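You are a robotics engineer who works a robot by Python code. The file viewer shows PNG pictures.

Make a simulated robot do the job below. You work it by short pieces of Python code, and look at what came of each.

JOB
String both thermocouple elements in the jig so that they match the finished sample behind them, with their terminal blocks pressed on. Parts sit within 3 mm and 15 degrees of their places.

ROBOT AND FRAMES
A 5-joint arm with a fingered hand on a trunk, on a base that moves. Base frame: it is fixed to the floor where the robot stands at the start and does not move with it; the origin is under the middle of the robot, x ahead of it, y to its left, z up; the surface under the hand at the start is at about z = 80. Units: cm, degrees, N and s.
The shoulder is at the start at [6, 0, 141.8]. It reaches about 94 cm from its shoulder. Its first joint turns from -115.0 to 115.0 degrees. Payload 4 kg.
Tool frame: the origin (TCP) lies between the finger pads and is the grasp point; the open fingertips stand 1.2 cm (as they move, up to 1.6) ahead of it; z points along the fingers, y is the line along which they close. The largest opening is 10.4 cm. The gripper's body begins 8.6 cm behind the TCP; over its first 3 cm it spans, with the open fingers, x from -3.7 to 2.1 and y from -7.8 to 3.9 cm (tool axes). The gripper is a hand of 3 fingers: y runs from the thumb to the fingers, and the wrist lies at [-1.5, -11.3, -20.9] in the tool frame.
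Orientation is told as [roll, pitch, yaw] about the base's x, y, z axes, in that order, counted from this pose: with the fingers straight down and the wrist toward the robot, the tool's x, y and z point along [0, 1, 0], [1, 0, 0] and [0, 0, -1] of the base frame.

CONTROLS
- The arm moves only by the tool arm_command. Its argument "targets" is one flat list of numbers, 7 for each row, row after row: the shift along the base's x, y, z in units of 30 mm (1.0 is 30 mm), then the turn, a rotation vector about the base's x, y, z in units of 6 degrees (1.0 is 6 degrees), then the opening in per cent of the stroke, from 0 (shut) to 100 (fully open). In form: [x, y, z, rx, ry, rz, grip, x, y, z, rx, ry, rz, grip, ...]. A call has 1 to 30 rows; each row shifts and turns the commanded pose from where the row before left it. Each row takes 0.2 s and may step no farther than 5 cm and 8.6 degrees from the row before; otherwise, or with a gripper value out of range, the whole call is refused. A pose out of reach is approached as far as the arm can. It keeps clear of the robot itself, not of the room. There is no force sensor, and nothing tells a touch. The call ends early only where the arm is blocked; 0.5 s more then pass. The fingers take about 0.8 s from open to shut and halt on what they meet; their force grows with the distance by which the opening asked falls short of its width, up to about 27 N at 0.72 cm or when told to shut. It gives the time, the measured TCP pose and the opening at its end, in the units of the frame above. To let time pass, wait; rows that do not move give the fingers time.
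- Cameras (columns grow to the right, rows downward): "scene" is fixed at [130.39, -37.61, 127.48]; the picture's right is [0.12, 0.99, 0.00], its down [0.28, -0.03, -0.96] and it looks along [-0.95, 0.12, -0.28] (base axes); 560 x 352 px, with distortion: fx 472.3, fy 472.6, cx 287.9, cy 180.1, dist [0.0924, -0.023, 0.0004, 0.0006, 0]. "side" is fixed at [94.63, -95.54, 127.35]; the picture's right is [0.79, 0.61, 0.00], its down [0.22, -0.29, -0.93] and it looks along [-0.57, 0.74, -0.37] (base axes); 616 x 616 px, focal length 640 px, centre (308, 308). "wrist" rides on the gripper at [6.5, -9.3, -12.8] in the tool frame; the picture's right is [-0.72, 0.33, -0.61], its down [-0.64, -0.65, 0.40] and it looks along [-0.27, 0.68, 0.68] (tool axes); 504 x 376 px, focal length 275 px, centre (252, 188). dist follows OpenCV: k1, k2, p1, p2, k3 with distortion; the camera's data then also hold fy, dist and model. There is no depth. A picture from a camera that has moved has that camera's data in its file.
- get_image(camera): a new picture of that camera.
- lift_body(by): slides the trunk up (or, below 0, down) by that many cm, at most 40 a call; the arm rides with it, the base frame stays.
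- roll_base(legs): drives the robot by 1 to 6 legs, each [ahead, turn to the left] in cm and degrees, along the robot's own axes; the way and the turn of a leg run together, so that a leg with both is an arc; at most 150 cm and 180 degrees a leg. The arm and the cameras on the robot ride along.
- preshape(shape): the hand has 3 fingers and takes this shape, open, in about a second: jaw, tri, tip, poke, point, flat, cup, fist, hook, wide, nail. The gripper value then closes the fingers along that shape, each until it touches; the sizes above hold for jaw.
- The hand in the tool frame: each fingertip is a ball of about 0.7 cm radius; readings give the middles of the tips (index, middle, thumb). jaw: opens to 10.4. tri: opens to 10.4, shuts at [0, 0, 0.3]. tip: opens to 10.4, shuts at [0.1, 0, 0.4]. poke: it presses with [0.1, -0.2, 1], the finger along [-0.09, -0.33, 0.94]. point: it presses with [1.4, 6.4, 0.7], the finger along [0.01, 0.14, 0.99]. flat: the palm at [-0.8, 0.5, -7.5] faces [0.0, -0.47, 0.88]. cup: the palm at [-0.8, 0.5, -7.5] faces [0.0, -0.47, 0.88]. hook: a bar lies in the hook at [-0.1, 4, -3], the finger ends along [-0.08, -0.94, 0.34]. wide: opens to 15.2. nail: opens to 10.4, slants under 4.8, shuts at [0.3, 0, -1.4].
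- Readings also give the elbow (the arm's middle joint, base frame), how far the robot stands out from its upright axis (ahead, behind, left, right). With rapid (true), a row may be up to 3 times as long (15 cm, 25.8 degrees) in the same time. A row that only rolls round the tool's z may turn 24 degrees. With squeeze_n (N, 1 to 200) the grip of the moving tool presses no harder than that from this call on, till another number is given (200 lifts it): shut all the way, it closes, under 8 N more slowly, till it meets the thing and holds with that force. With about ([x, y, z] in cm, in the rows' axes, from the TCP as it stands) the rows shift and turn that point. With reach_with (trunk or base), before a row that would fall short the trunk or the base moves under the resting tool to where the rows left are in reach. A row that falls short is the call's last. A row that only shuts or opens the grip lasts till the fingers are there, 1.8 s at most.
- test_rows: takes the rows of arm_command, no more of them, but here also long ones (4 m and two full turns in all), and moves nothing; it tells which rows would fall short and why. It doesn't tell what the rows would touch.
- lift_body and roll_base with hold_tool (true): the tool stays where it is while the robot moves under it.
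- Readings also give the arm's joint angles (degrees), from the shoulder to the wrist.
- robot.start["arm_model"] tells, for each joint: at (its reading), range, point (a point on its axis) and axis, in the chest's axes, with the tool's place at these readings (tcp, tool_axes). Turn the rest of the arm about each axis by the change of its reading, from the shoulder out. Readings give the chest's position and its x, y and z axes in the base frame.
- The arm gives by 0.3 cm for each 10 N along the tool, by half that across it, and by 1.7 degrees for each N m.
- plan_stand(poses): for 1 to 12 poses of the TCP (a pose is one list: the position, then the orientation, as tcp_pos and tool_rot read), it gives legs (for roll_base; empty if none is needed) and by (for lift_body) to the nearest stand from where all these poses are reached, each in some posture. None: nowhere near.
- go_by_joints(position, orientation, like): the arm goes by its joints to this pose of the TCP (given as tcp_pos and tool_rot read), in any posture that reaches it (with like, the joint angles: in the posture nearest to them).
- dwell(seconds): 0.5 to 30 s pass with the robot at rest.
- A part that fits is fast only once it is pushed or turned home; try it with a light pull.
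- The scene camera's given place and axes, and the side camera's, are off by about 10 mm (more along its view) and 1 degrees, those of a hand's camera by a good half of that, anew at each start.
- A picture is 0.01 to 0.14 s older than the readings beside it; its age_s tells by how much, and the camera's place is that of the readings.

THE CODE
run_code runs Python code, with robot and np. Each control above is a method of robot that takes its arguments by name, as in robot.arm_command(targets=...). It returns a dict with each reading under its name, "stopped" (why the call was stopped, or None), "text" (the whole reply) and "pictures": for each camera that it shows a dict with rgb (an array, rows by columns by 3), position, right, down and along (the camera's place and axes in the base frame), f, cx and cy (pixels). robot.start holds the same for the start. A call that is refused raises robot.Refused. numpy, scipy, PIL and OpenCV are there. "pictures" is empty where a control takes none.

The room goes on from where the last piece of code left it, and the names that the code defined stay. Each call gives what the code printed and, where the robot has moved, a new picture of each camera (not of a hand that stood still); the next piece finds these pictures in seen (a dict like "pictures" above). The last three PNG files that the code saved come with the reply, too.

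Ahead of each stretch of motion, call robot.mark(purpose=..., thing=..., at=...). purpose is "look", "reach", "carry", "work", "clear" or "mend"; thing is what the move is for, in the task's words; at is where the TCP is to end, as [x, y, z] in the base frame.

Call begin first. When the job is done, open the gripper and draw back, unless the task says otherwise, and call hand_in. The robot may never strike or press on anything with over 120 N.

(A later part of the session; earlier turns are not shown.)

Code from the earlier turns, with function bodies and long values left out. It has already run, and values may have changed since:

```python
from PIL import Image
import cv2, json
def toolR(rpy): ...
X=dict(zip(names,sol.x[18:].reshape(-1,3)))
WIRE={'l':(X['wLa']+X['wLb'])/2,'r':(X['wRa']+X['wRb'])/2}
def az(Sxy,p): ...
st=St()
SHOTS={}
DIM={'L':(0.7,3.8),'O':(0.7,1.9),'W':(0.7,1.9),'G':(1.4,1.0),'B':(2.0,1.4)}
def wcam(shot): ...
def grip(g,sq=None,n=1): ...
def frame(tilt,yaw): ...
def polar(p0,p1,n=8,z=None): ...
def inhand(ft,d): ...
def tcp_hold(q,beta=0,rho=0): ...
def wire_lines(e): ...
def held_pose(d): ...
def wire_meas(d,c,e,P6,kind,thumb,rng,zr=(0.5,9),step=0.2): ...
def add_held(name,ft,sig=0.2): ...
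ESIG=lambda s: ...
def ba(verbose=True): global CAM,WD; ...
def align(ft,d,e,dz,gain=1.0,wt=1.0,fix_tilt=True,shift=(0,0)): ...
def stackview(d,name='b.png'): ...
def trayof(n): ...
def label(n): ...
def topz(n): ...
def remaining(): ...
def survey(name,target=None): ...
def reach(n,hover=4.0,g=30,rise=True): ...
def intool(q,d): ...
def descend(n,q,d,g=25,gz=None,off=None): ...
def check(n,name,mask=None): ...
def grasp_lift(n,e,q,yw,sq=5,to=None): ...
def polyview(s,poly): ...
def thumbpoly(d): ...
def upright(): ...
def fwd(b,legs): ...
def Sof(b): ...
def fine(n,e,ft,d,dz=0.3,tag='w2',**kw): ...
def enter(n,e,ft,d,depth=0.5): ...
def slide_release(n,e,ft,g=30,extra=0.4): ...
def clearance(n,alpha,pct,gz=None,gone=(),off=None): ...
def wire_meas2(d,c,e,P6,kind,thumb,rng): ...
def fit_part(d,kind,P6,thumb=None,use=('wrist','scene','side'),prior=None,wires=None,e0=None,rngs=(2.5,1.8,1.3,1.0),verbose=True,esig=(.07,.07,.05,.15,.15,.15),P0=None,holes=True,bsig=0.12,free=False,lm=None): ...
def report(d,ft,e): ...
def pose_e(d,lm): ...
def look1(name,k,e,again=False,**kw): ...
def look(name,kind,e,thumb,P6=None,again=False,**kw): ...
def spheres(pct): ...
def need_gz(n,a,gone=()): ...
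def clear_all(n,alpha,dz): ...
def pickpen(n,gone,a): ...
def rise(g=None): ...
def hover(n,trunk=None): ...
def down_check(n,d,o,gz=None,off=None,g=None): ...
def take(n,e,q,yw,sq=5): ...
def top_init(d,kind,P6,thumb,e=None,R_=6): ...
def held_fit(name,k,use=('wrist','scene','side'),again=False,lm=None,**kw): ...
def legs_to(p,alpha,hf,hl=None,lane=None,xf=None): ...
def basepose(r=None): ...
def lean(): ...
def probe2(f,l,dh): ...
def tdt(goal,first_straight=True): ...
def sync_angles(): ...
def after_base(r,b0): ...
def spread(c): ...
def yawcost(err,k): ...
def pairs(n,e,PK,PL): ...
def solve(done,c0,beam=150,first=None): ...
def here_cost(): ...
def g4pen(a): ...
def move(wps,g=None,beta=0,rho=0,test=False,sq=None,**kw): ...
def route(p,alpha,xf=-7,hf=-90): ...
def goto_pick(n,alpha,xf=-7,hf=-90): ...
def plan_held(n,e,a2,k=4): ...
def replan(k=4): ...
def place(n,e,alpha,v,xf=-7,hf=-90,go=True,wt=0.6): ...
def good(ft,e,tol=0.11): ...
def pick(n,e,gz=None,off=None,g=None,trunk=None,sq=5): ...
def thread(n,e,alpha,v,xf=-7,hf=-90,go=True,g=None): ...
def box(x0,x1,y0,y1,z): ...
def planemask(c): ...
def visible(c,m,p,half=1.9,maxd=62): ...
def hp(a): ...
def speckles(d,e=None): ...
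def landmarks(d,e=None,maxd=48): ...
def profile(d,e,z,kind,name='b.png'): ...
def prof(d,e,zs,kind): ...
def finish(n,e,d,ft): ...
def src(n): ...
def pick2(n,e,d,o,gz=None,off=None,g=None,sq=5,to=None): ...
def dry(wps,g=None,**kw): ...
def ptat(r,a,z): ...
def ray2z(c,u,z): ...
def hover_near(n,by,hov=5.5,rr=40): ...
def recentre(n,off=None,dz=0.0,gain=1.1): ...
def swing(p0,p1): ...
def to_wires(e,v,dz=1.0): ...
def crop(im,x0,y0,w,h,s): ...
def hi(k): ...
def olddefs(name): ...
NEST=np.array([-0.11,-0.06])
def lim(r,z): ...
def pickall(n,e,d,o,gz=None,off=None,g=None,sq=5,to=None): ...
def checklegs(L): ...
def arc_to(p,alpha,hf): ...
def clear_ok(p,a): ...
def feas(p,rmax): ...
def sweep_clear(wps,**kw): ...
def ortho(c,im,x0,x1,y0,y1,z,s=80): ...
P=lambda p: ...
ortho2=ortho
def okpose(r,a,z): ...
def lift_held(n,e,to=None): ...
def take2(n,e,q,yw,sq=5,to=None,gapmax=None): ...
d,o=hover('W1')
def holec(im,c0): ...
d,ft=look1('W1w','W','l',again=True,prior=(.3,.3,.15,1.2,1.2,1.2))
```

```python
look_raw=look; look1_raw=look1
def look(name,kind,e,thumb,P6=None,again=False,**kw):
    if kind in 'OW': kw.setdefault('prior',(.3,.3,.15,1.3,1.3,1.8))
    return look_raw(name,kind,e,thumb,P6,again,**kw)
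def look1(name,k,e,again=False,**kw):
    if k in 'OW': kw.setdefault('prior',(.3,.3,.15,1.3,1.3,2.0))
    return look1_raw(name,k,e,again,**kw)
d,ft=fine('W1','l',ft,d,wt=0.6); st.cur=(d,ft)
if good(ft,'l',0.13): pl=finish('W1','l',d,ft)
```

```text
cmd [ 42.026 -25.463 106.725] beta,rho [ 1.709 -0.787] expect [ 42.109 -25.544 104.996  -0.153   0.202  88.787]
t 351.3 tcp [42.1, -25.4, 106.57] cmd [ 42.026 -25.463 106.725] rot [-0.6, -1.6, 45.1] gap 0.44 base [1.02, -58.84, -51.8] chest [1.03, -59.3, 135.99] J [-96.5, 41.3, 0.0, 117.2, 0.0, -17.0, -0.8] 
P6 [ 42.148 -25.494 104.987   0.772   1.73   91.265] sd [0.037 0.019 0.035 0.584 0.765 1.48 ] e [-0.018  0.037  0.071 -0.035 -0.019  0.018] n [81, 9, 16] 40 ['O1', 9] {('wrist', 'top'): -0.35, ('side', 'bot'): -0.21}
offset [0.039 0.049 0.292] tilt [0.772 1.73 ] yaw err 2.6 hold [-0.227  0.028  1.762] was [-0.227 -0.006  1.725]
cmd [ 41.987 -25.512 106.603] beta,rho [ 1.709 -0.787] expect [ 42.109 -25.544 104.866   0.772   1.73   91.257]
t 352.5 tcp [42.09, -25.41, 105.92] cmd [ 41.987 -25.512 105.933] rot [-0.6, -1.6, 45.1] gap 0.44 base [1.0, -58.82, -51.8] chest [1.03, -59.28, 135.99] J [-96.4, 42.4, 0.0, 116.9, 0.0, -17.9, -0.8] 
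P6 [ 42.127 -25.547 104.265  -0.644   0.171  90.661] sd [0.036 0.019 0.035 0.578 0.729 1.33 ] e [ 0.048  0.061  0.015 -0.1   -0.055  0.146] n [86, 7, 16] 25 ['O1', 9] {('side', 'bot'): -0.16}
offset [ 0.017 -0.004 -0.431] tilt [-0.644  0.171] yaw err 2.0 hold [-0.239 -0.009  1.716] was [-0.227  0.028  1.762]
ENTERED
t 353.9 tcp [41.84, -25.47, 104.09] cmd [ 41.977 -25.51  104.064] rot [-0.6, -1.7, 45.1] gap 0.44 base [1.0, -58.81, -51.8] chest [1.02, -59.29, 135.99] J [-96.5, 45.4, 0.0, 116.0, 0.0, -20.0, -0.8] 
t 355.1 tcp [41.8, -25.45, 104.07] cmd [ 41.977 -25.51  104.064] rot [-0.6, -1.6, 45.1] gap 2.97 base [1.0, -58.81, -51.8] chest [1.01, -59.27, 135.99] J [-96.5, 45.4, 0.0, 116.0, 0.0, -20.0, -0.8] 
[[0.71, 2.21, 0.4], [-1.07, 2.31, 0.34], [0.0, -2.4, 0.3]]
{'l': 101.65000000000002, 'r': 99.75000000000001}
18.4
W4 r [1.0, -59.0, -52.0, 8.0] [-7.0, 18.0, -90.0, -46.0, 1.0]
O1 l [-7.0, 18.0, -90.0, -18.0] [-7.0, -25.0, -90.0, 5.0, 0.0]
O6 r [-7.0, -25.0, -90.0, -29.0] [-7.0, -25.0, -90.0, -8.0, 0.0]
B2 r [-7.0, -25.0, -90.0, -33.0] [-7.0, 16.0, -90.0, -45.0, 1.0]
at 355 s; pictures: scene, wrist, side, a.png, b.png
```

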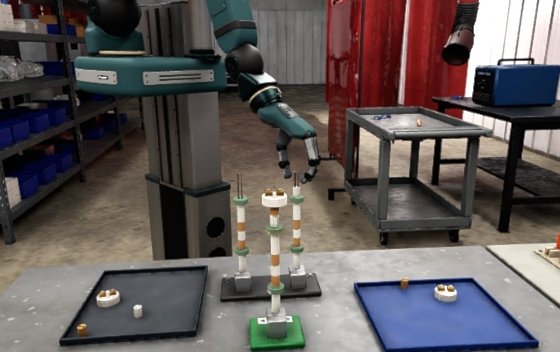

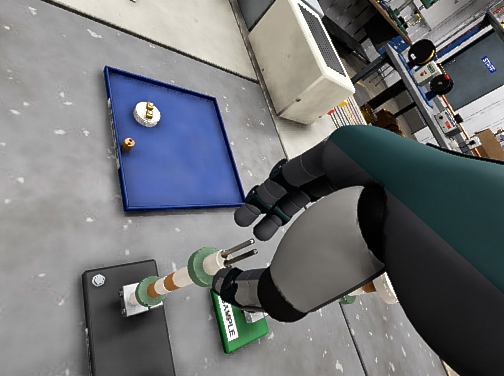

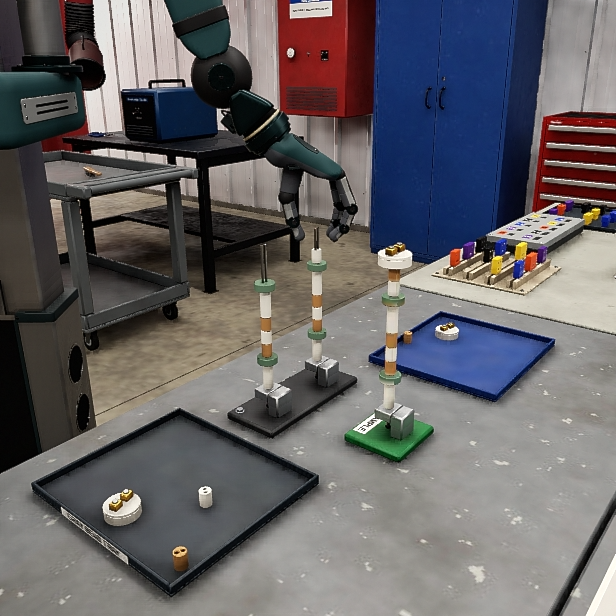

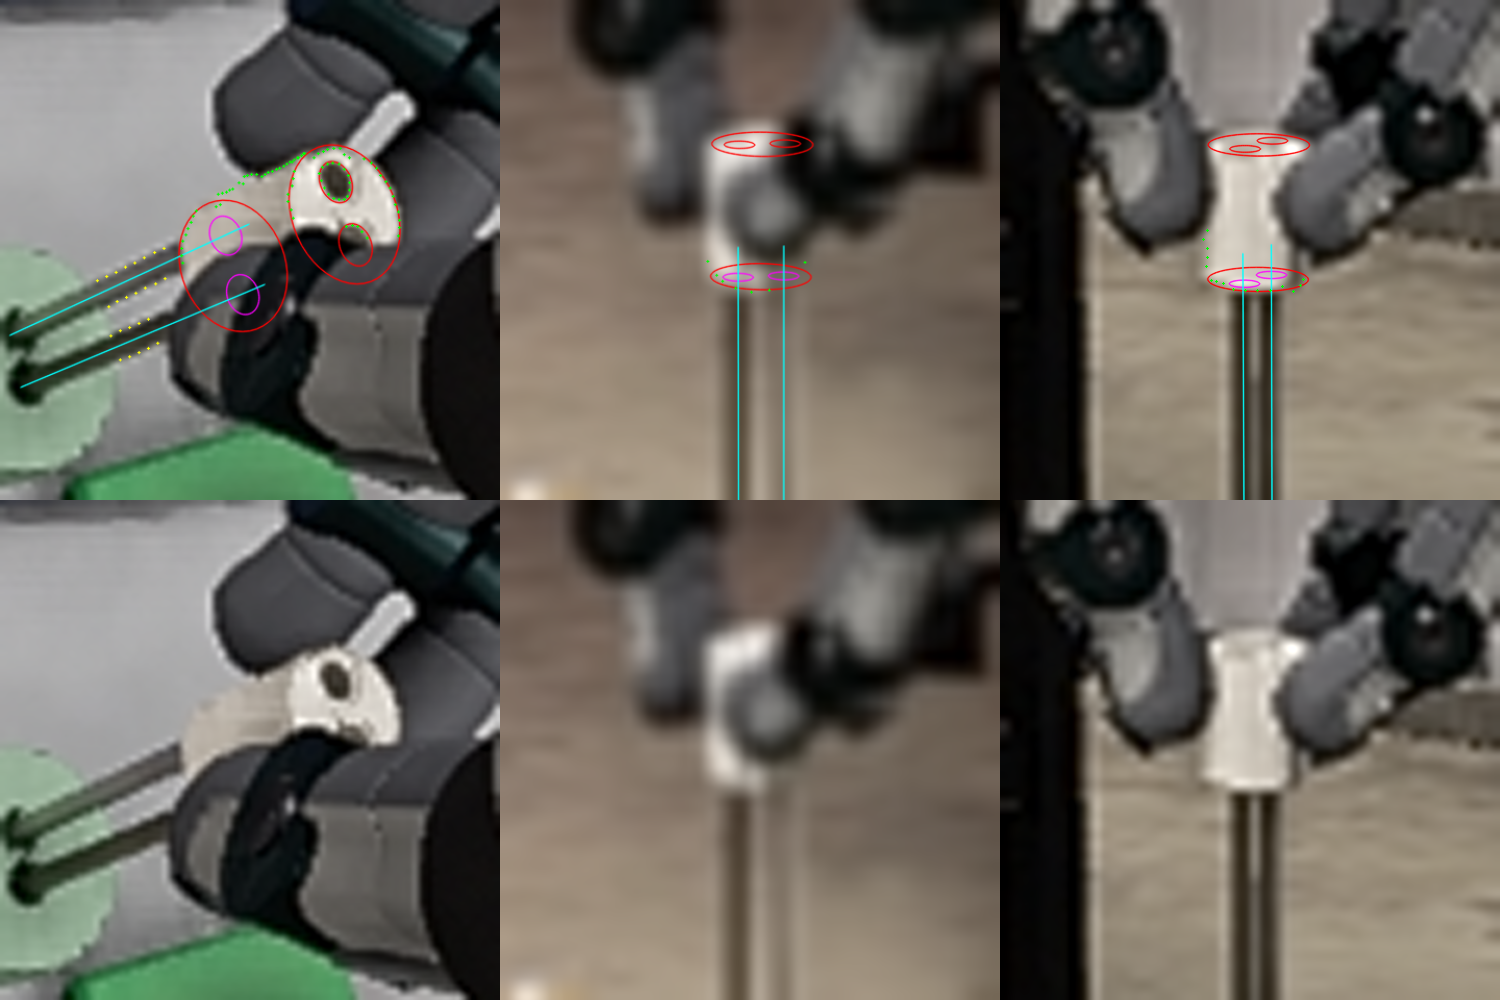

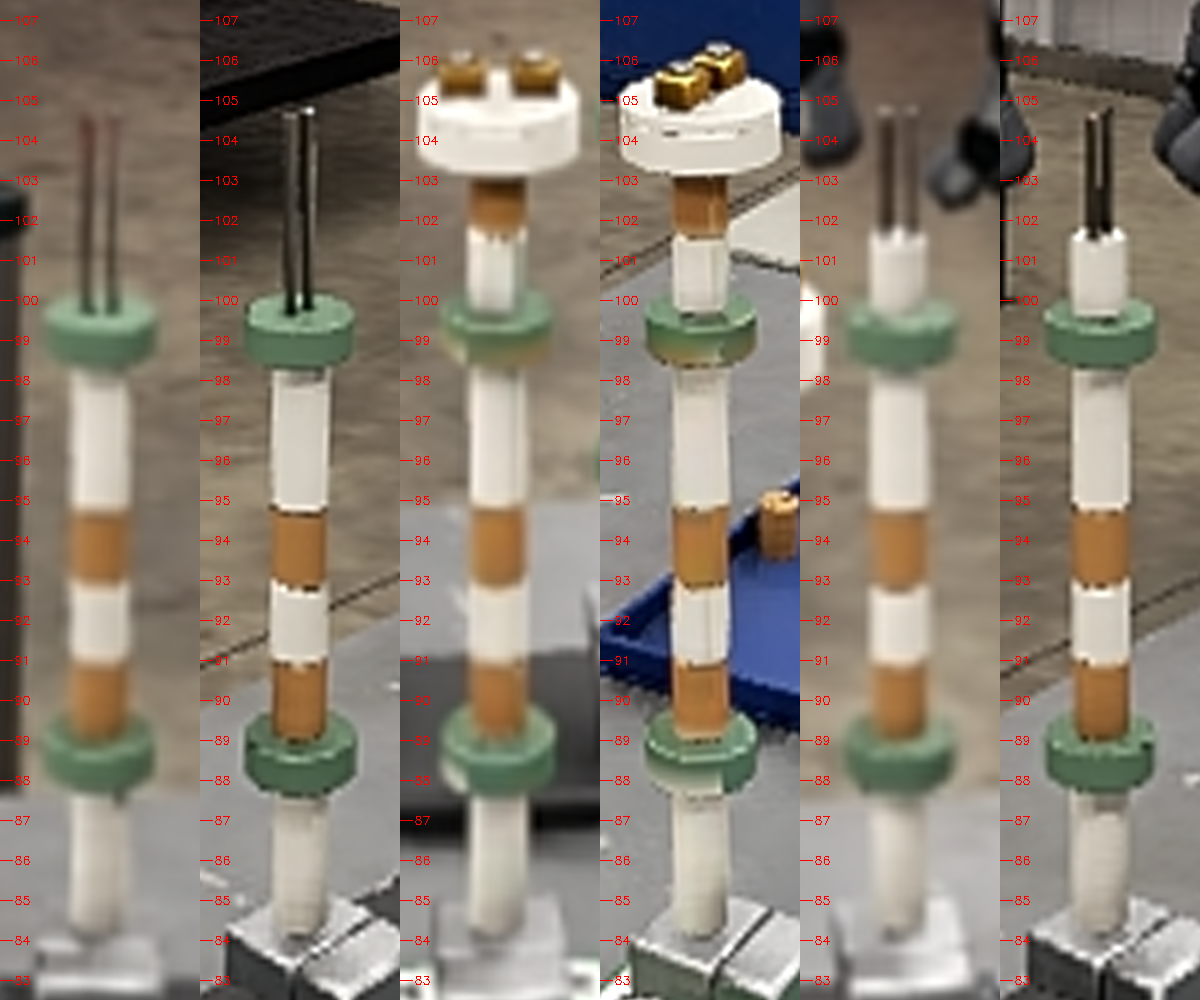

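```python
a_=az(st.S,X['W4']); print(a_,clearance('W4',a_[0],21))
d,o=hover('W4'); print(o['W4'])
res=pickall('W4','r',d,o)
```

```text
(np.float64(8.629038447409993), np.float64(45.35062427764269)) {'rim': 2.79, 'B2': 4.63, 'O6': 6.22}
t 358.9 tcp [49.35, -55.53, 87.74] cmd [ 49.325 -55.674  87.764] rot [-0.1, -0.2, 9.0] gap 2.75 base [1.0, -58.81, -51.8] chest [1.01, -59.28, 135.99] J [-60.8, 69.4, 0.0, 115.3, 0.0, -41.9, -0.1] 
{'W4': ([-0.03, -0.01], 144.4, 0.05)}
(array([ 49.252, -55.801,  82.26 ]), np.float64(144.43595518750476), np.float64(0.05440557608857958), np.float64(20.737454015319575))
clearance {'rim': 2.79, 'B2': 4.62, 'O6': 6.24}
t 360.6 tcp [49.43, -55.72, 82.09] cmd [ 49.398 -55.787  82.152] rot [-0.1, -0.2, 8.9] gap 2.26 base [1.0, -58.81, -51.8] chest [1.01, -59.28, 135.99] J [-60.7, 79.0, 0.0, 107.1, 0.0, -43.2, -0.2] 
part in tool [-0.126 -0.141 -0.169] yaw 143.5 err 0.08
hold before closing [-0.123 -0.146  1.731]
t 361.7 tcp [49.43, -55.71, 82.11] cmd [ 49.398 -55.787  82.152] rot [-0.2, -0.2, 8.9] gap 0.71 base [1.0, -58.81, -51.8] chest [1.02, -59.28, 135.99] J [-60.7, 78.9, 0.0, 107.1, 0.0, -43.2, -0.2] 
[[0.58, 0.93, 0.46], [-1.13, 0.63, 0.35], [0.02, -1.4, 0.3]]
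t 364.4 tcp [49.3, -55.67, 109.23] cmd [ 49.398 -55.787 109.231] rot [-0.1, -0.2, 8.9] gap 0.63 base [1.0, -58.81, -51.8] chest [1.01, -59.28, 135.99] J [-60.7, 30.6, 0.0, 133.3, 0.0, -21.0, -0.2] 
top shift [ 0.161 -0.032  0.   ] dyaw -12 score 1454
P6 [ 49.278 -55.975 107.553  -2.583   0.367 141.801] sd [0.045 0.038 0.028 0.475 0.833 1.426] e [-0.03   0.075  0.005  0.09  -0.036  0.096] n [91, 9, 19] None ['O6', 4] {}
hold [-0.307  0.016  1.824] tilt [-2.583  0.367] yaw change in grip -1.6 needed bearing -44.3
upright [0.938 3.47 ] bearing -41.27840637130912
[(19.3, [-7.0, 9.0, -90.0], -40.3), (23.0, [-7.0, 8.0, -75.0], -40.7), (24.0, [-7.0, 6.0, -60.0], -40.6), (25.1, [-7.0, 3.0, -40.0], -40.3)]
O1 l [-7.0, 9.0, -90.0, -9.0] [-7.0, -31.0, -90.0, 11.0, -2.0]
O6 r [-7.0, -31.0, -90.0, -25.0] [-7.0, -31.0, -90.0, -1.0, 2.0]
B2 r [-7.0, -31.0, -90.0, -28.0] [-7.0, 8.0, -90.0, -40.0, 1.0]
B1 l [-7.0, 8.0, -90.0, -1.0] [-7.0, -30.0, -90.0, 10.0, -1.0]
at 364 s; pictures: scene, wrist, side, b.png, a.png
```

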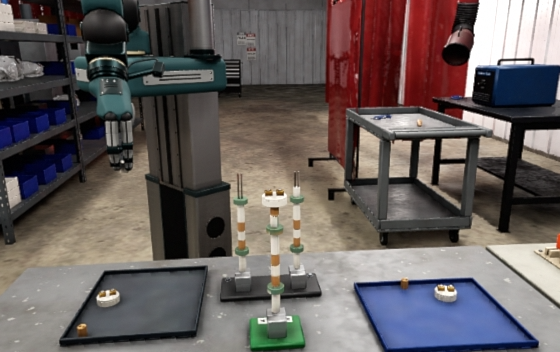

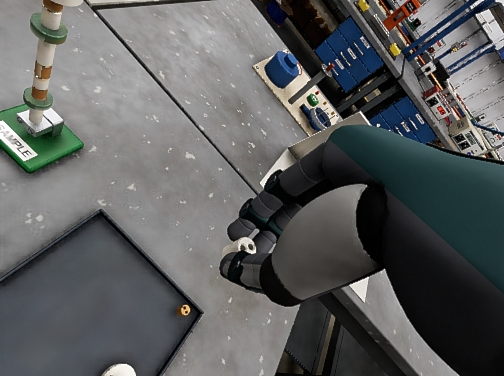

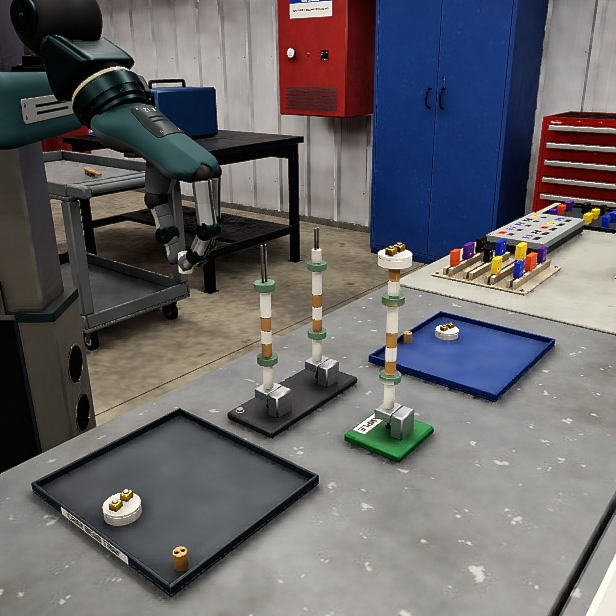

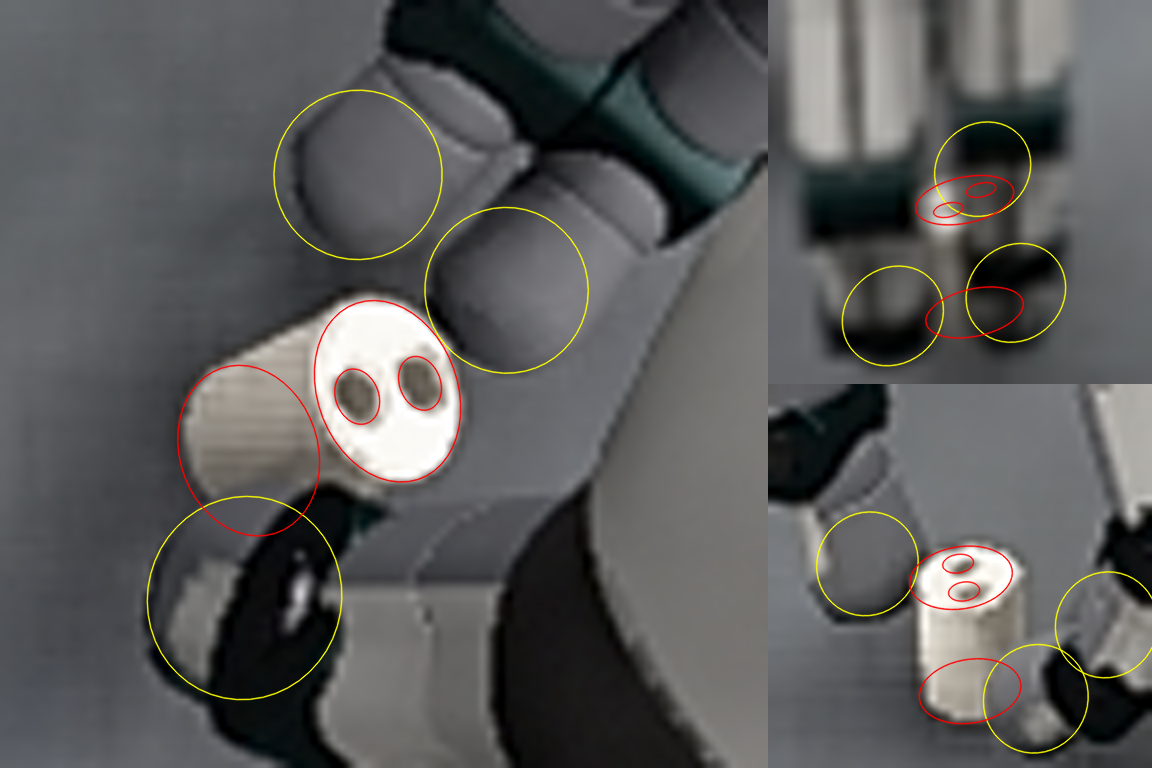

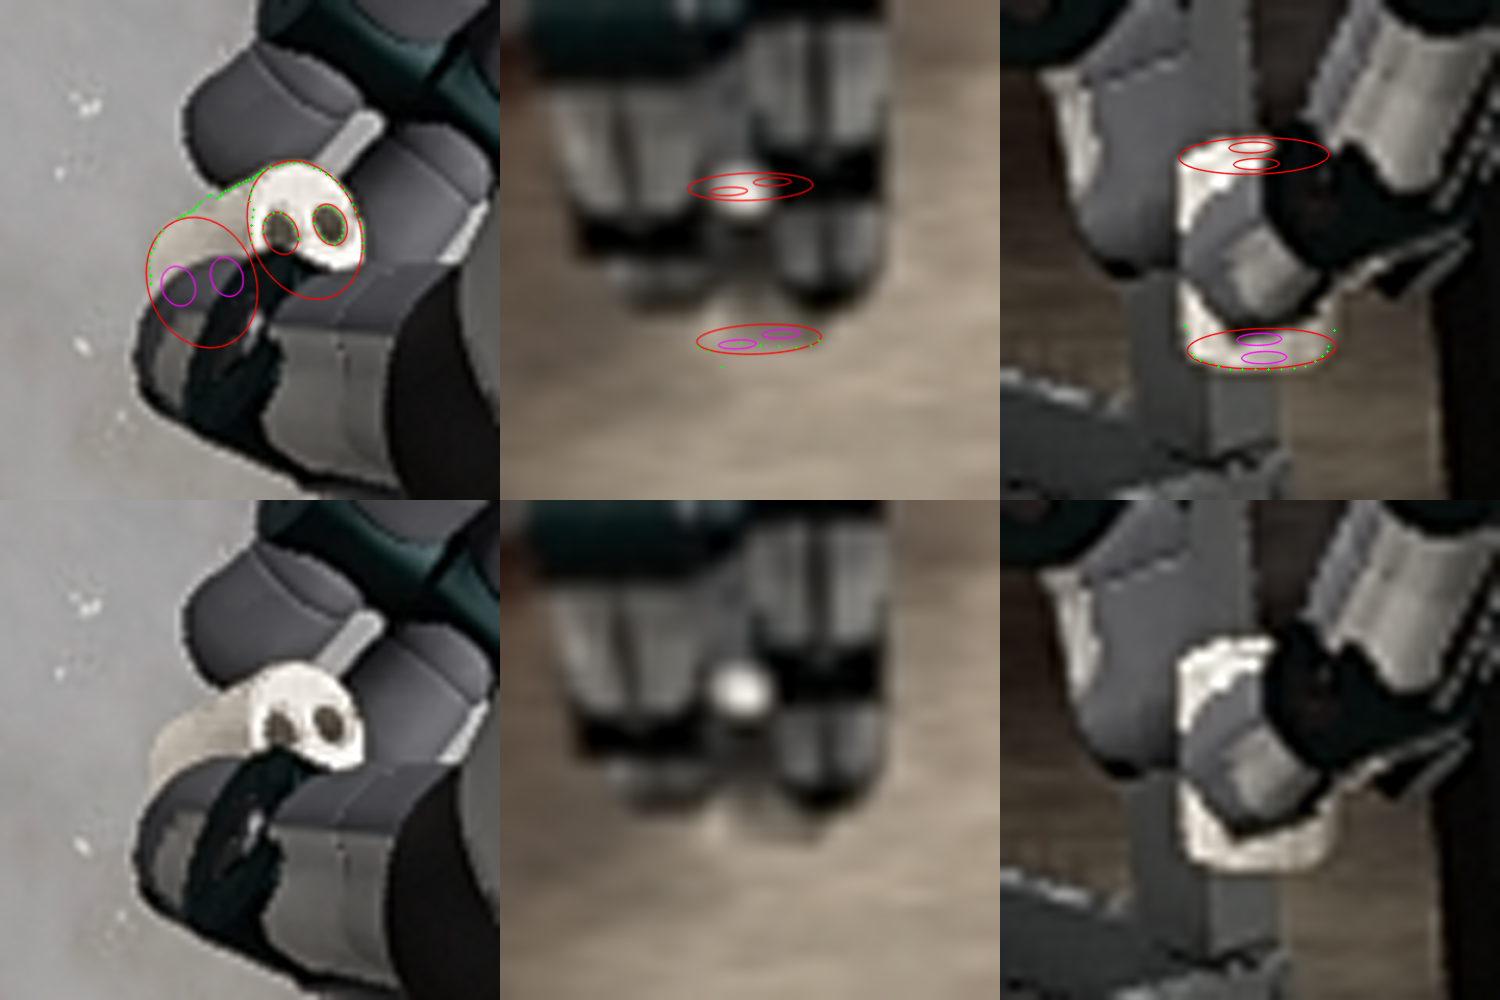

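```python
pl=thread('W4','r',-42.6,np.array([0.5,2.0]))
print([(a,gz,clearance('O1',a,21,gz)['rim']) for a in (-12,) for gz in (-0.15,0.0,0.1,0.2,0.3)])
```

```text
legs [[-25.0, -38.0], [-48.5, 0.0]] end [ -6.955  12.419 -90.043] bearing -42.6 r 65.1 j1 -47.4
t 369.1 tcp [33.76, -14.78, 109.16] cmd [ 33.76 -14.78 109.16] rot [-0.1, -0.2, -29.3] gap 0.63 base [-6.92, 12.61, -90.2] chest [-6.64, 12.13, 135.78] J [-60.8, 30.6, 0.0, 133.2, 0.0, -21.0, -0.2] 
base [ -6.667  12.225 -90.16 ] lean [ 0.011 -0.04 ]
beta,rho [ 0.2  -0.01] rest [ 0.082 -0.046  0.065]
t 371.1 tcp [42.03, -36.33, 107.77] cmd [ 42.122 -36.344 107.623] rot [1.0, -0.6, -43.8] gap 0.64 base [-6.92, 12.59, -90.2] chest [-6.58, 12.19, 135.88] J [-47.5, 50.6, 0.0, 92.2, 0.0, -0.4, 1.5] 
bearing (np.float64(-42.37647376306249), np.float64(64.67983040370271))
P6 [ 41.936 -36.445 105.971  -0.5     1.21   86.822] sd [0.022 0.037 0.033 0.748 0.461 1.217] e [ 0.1    0.114  0.09   0.02   0.051 -0.019] n [88, 10, 12] 25 [6] {('scene', 'bot'): -0.26, ('scene', 'side'): 0.23}
offset [-0.022  0.114  1.278] tilt [-0.5   1.21] yaw err -1.9 hold [-0.254 -0.019  1.749] was [-0.307  0.016  1.824]
cmd [ 42.132 -36.453 106.645] beta,rho [0.951 2.257] expect [ 41.958 -36.559 104.993  -0.683   0.775  86.536]
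t 372.1 tcp [42.16, -36.46, 106.7] cmd [ 42.132 -36.453 106.645] rot [1.3, -1.0, -44.5] gap 0.64 base [-6.92, 12.59, -90.1] chest [-6.58, 12.18, 135.88] J [-47.4, 52.0, 0.0, 91.9, 0.0, -1.9, 2.3] 
P6 [ 41.986 -36.706 105.019  -0.671   0.26   85.833] sd [0.023 0.035 0.033 0.713 0.458 1.177] e [ 0.06   0.046 -0.042  0.066  0.107 -0.025] n [86, 9, 13] 17 [6] {('scene', 'side'): 0.21}
offset [ 0.028 -0.148  0.326] tilt [-0.671  0.26 ] yaw err -2.9 hold [-0.306  0.05   1.808] was [-0.254 -0.019  1.749]
PAUSED
[(-12, -0.15, -0.25), (-12, 0.0, -0.2), (-12, 0.1, -0.1), (-12, 0.2, 0.0), (-12, 0.3, 0.1)]
at 372 s; pictures: scene, wrist, side, a.png
```

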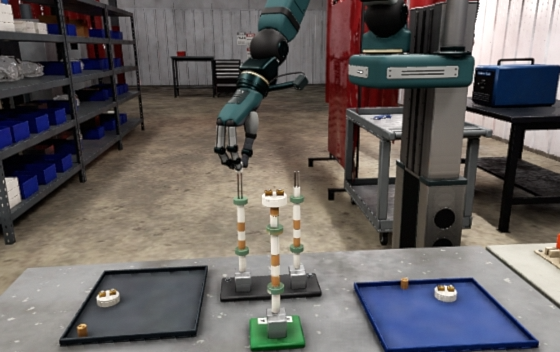

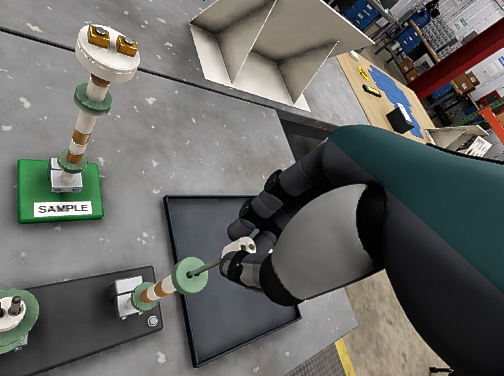

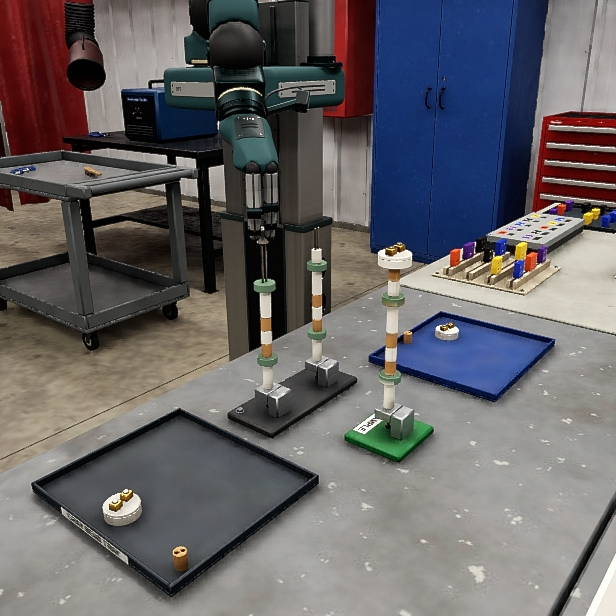

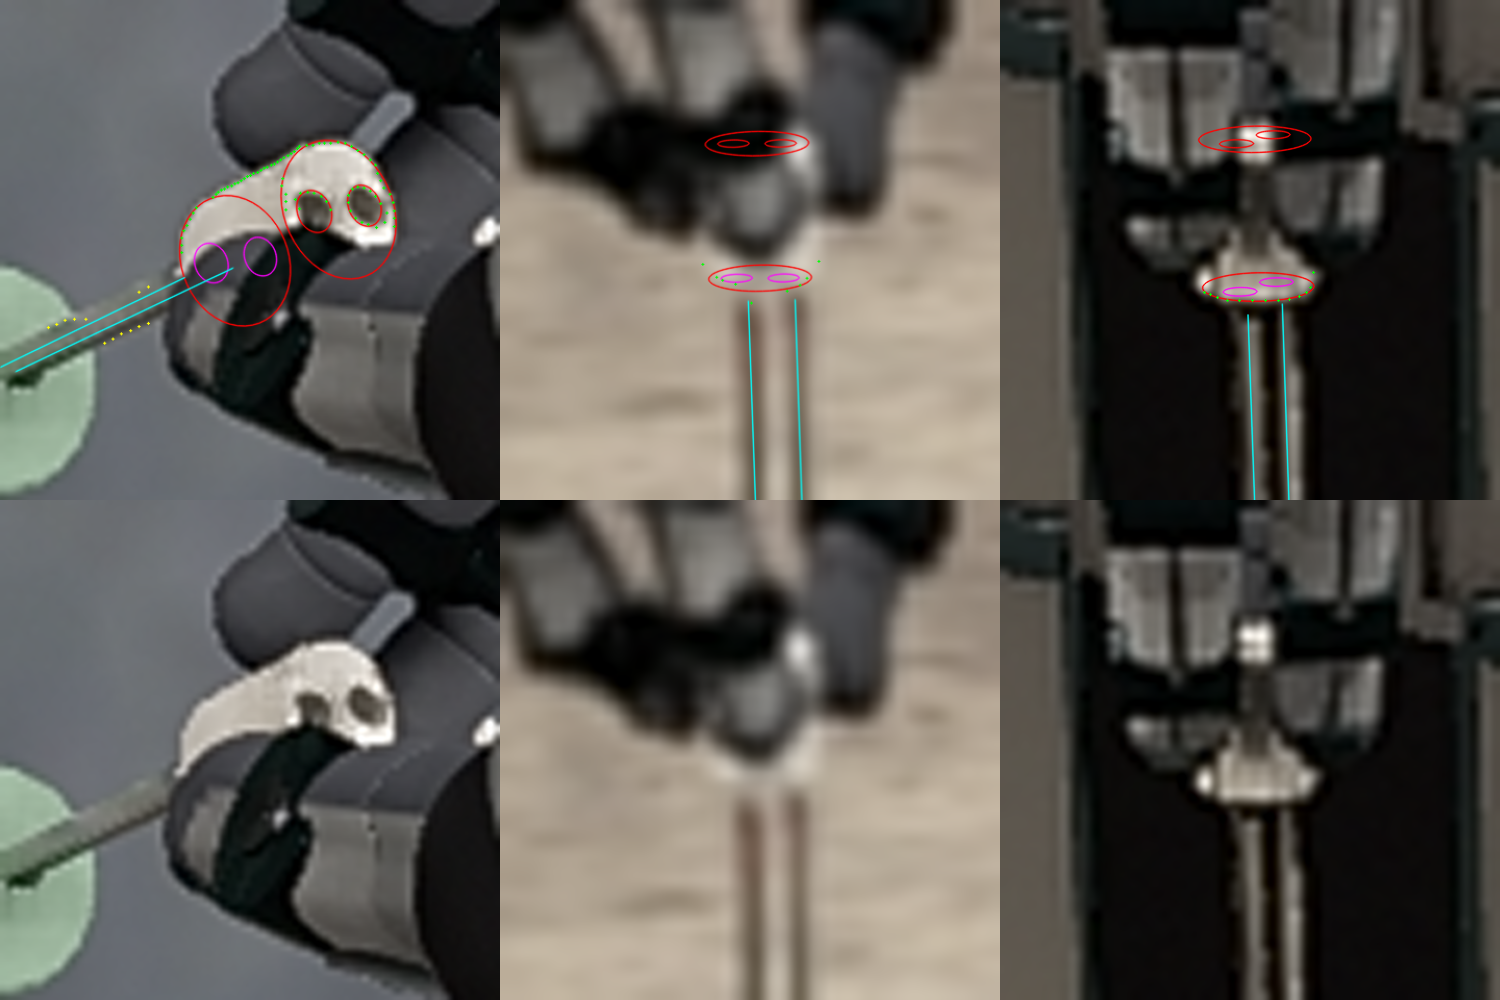

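```python
d,ft=st.cur; ft['P6'][1]=WIRE['r'][1]-0.115
pl=finish('W4','r',d,ft)
```

```text
cmd [ 42.103 -36.338 106.489] beta,rho [0.951 2.257] expect [ 41.958 -36.559 104.863  -0.671   0.259  85.891]
t 374.0 tcp [42.12, -36.38, 105.97] cmd [ 42.103 -36.338 105.819] rot [1.3, -1.0, -44.5] gap 0.64 base [-6.92, 12.59, -90.2] chest [-6.57, 12.16, 135.88] J [-47.5, 52.8, 0.0, 92.0, 0.0, -2.8, 2.3] 
P6 [ 41.939 -36.576 104.188  -2.647   0.496  87.437] sd [0.028 0.043 0.033 0.735 0.467 1.131] e [ 0.067 -0.188  0.127  0.016 -0.025  0.02 ] n [86, 8, 11] 12 [5] {('scene', 'bot'): -0.26}
offset [-0.019 -0.018 -0.505] tilt [-2.647  0.496] yaw err -1.3 hold [-0.337  0.053  1.742] was [-0.283  0.027  1.808]
ENTERED
t 375.1 tcp [42.03, -36.35, 104.14] cmd [ 42.114 -36.327 104.024] rot [1.3, -0.9, -44.5] gap 0.64 base [-6.92, 12.59, -90.2] chest [-6.58, 12.17, 135.88] J [-47.5, 55.1, 0.0, 91.0, 0.0, -4.1, 2.3] 
t 376.3 tcp [42.05, -36.3, 104.14] cmd [ 42.114 -36.327 104.024] rot [1.3, -1.0, -44.5] gap 3.12 base [-6.92, 12.59, -90.1] chest [-6.57, 12.19, 135.88] J [-47.6, 55.1, 0.0, 91.0, 0.0, -4.1, 2.4] 
[[0.58, 2.28, 0.39], [-1.13, 2.31, 0.39], [0.02, -2.4, 0.35]]
{'l': 101.65000000000002, 'r': 101.65000000000002}
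11.8
O1 l [-7.0, 12.0, -90.0, -12.0] [-7.0, -29.0, -90.0, 9.0, -2.0]
O6 r [-7.0, -29.0, -90.0, -27.0] [-7.0, -29.0, -90.0, -4.0, 1.0]
B2 r [-7.0, -29.0, -90.0, -30.0] [-7.0, 11.0, -90.0, -42.0, 1.0]
B1 l [-7.0, 11.0, -90.0, -4.0] [-7.0, -27.0, -90.0, 7.0, -1.0]
at 376 s; pictures: scene, wrist, side, a.png, b.png
```

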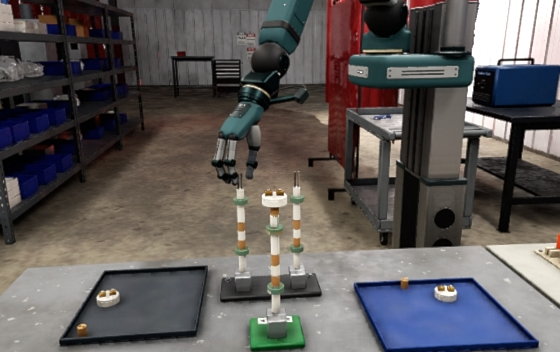

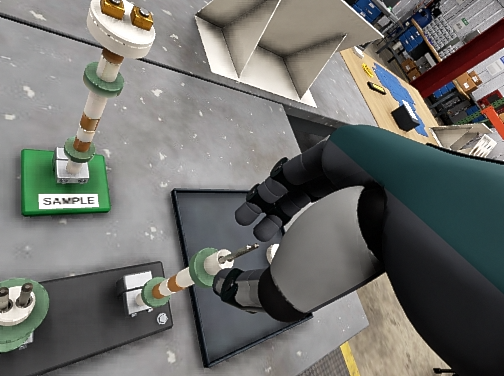

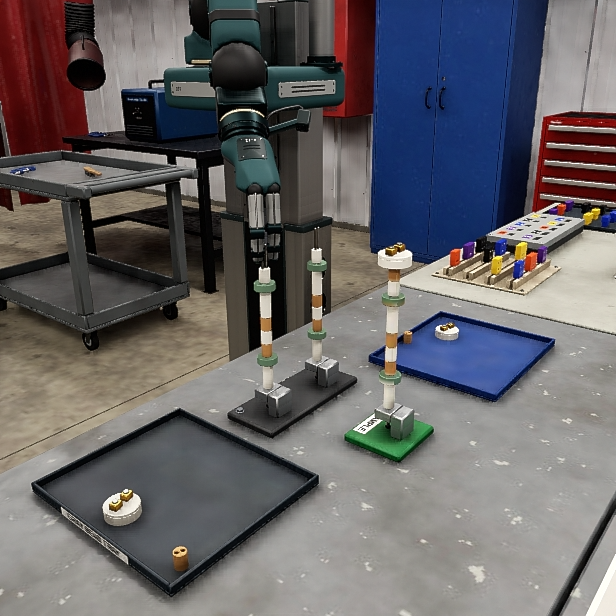

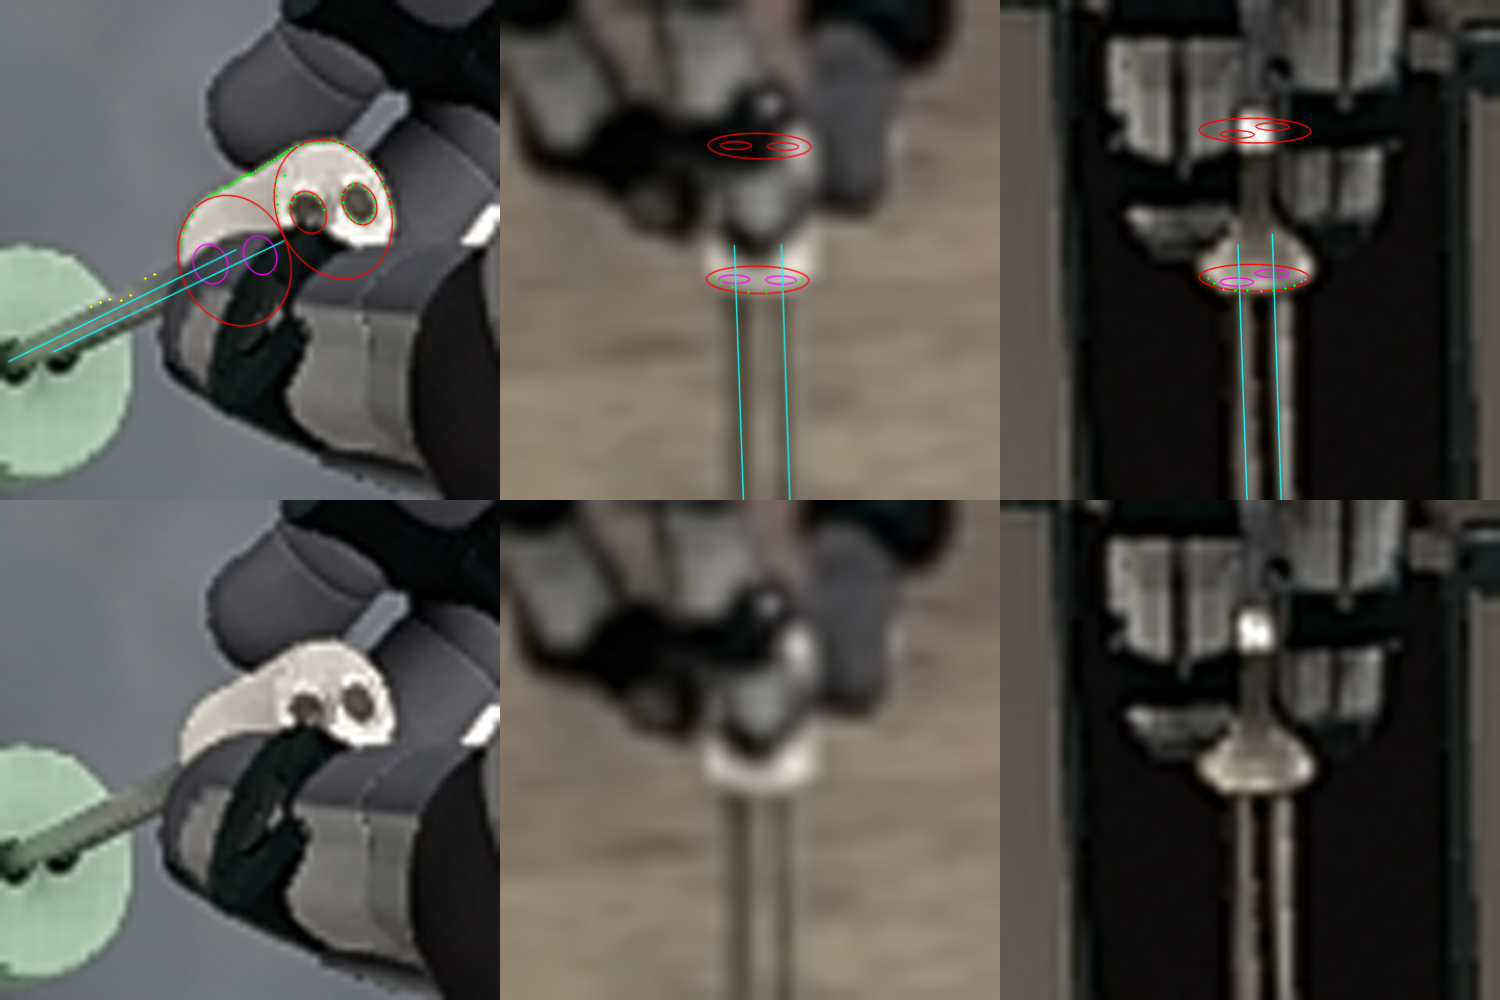

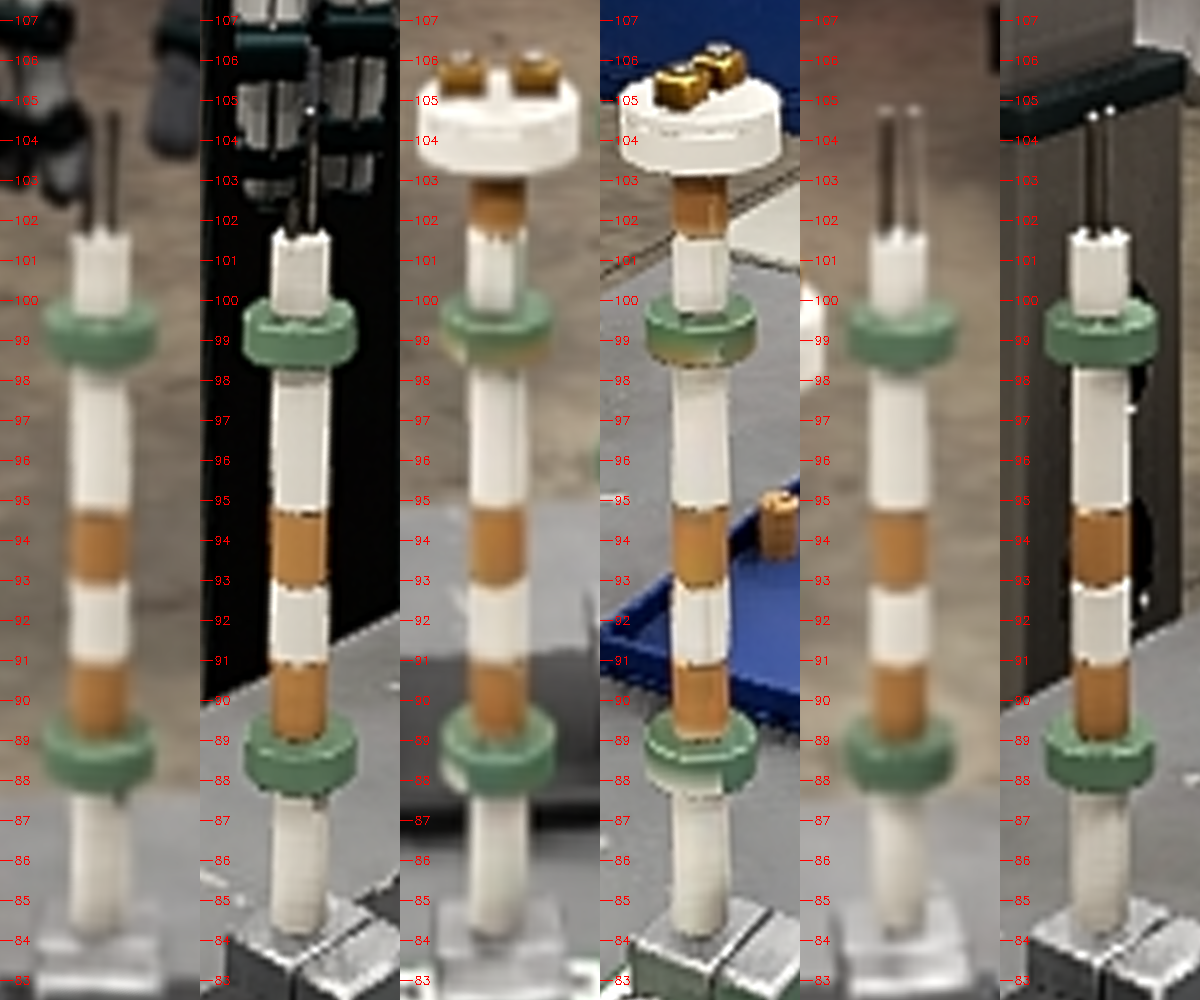

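```python
d,o=hover('O1'); print(o['O1'])
c=wcam(d); q=o['O1'][0]; a_=d['r']['tool_rot'][2]
def rimview(c,im,q,a_,g,off,name='a.png',trays='ABCD',half=4,z=81.25):
    x0_,x1_,y0_,y1_=q[0]-half,q[0]+half,q[1]-half,q[1]+half; a=ortho2(c,im,x0_,x1_,y0_,y1_,z,100).copy(); PP=lambda p:(int((p[0]-x0_)*100),int((y1_-p[1])*100))
    for i in range(4): cv2.line(a,PP(X['t'+trays[i]]),PP(X['t'+trays[(i+1)%4]]),(0,255,255),1)
    cv2.circle(a,PP(q),70,(255,0,0),1); R=toolR([0,0,a_]); p=q-R[:,0]*off[0]-R[:,1]*off[1]; hw=0.7+5.2*g/100
    for t in ([0.6,hw,0],[-1.1,hw,0],[0,-hw-0.1,0]): cv2.circle(a,PP(p+R@t),70,(255,255,0),1)
    Image.fromarray(a).save(name)
rimview(c,d['wrist']['rgb'],q,a_,21,NEST)
Image.fromarray(np.hstack([crop(SHOTS['O5g']['side']['rgb'],200,405,260,455,12,None,0.7),crop(SHOTS['W1g']['side']['rgb'],395,335,455,385,12,None,0.7)])).save('b.png')
```

```text
t 380.1 tcp [45.49, -3.72, 87.93] cmd [45.661 -3.906 87.764] rot [0.1, 0.0, -12.6] gap 2.9 base [-6.92, 12.59, -90.1] chest [-6.56, 12.19, 135.88] J [-77.7, 70.8, 0.0, 101.4, 0.0, -29.1, 0.2] 
{'O1': ([-0.06, -0.02], 65.7, 0.06)}
(array([45.516, -4.023, 82.264]), np.float64(65.73298950500242), np.float64(0.06174428649938968), np.float64(20.941044897078395))
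at 380 s; pictures: scene, wrist, side, a.png, b.png
```

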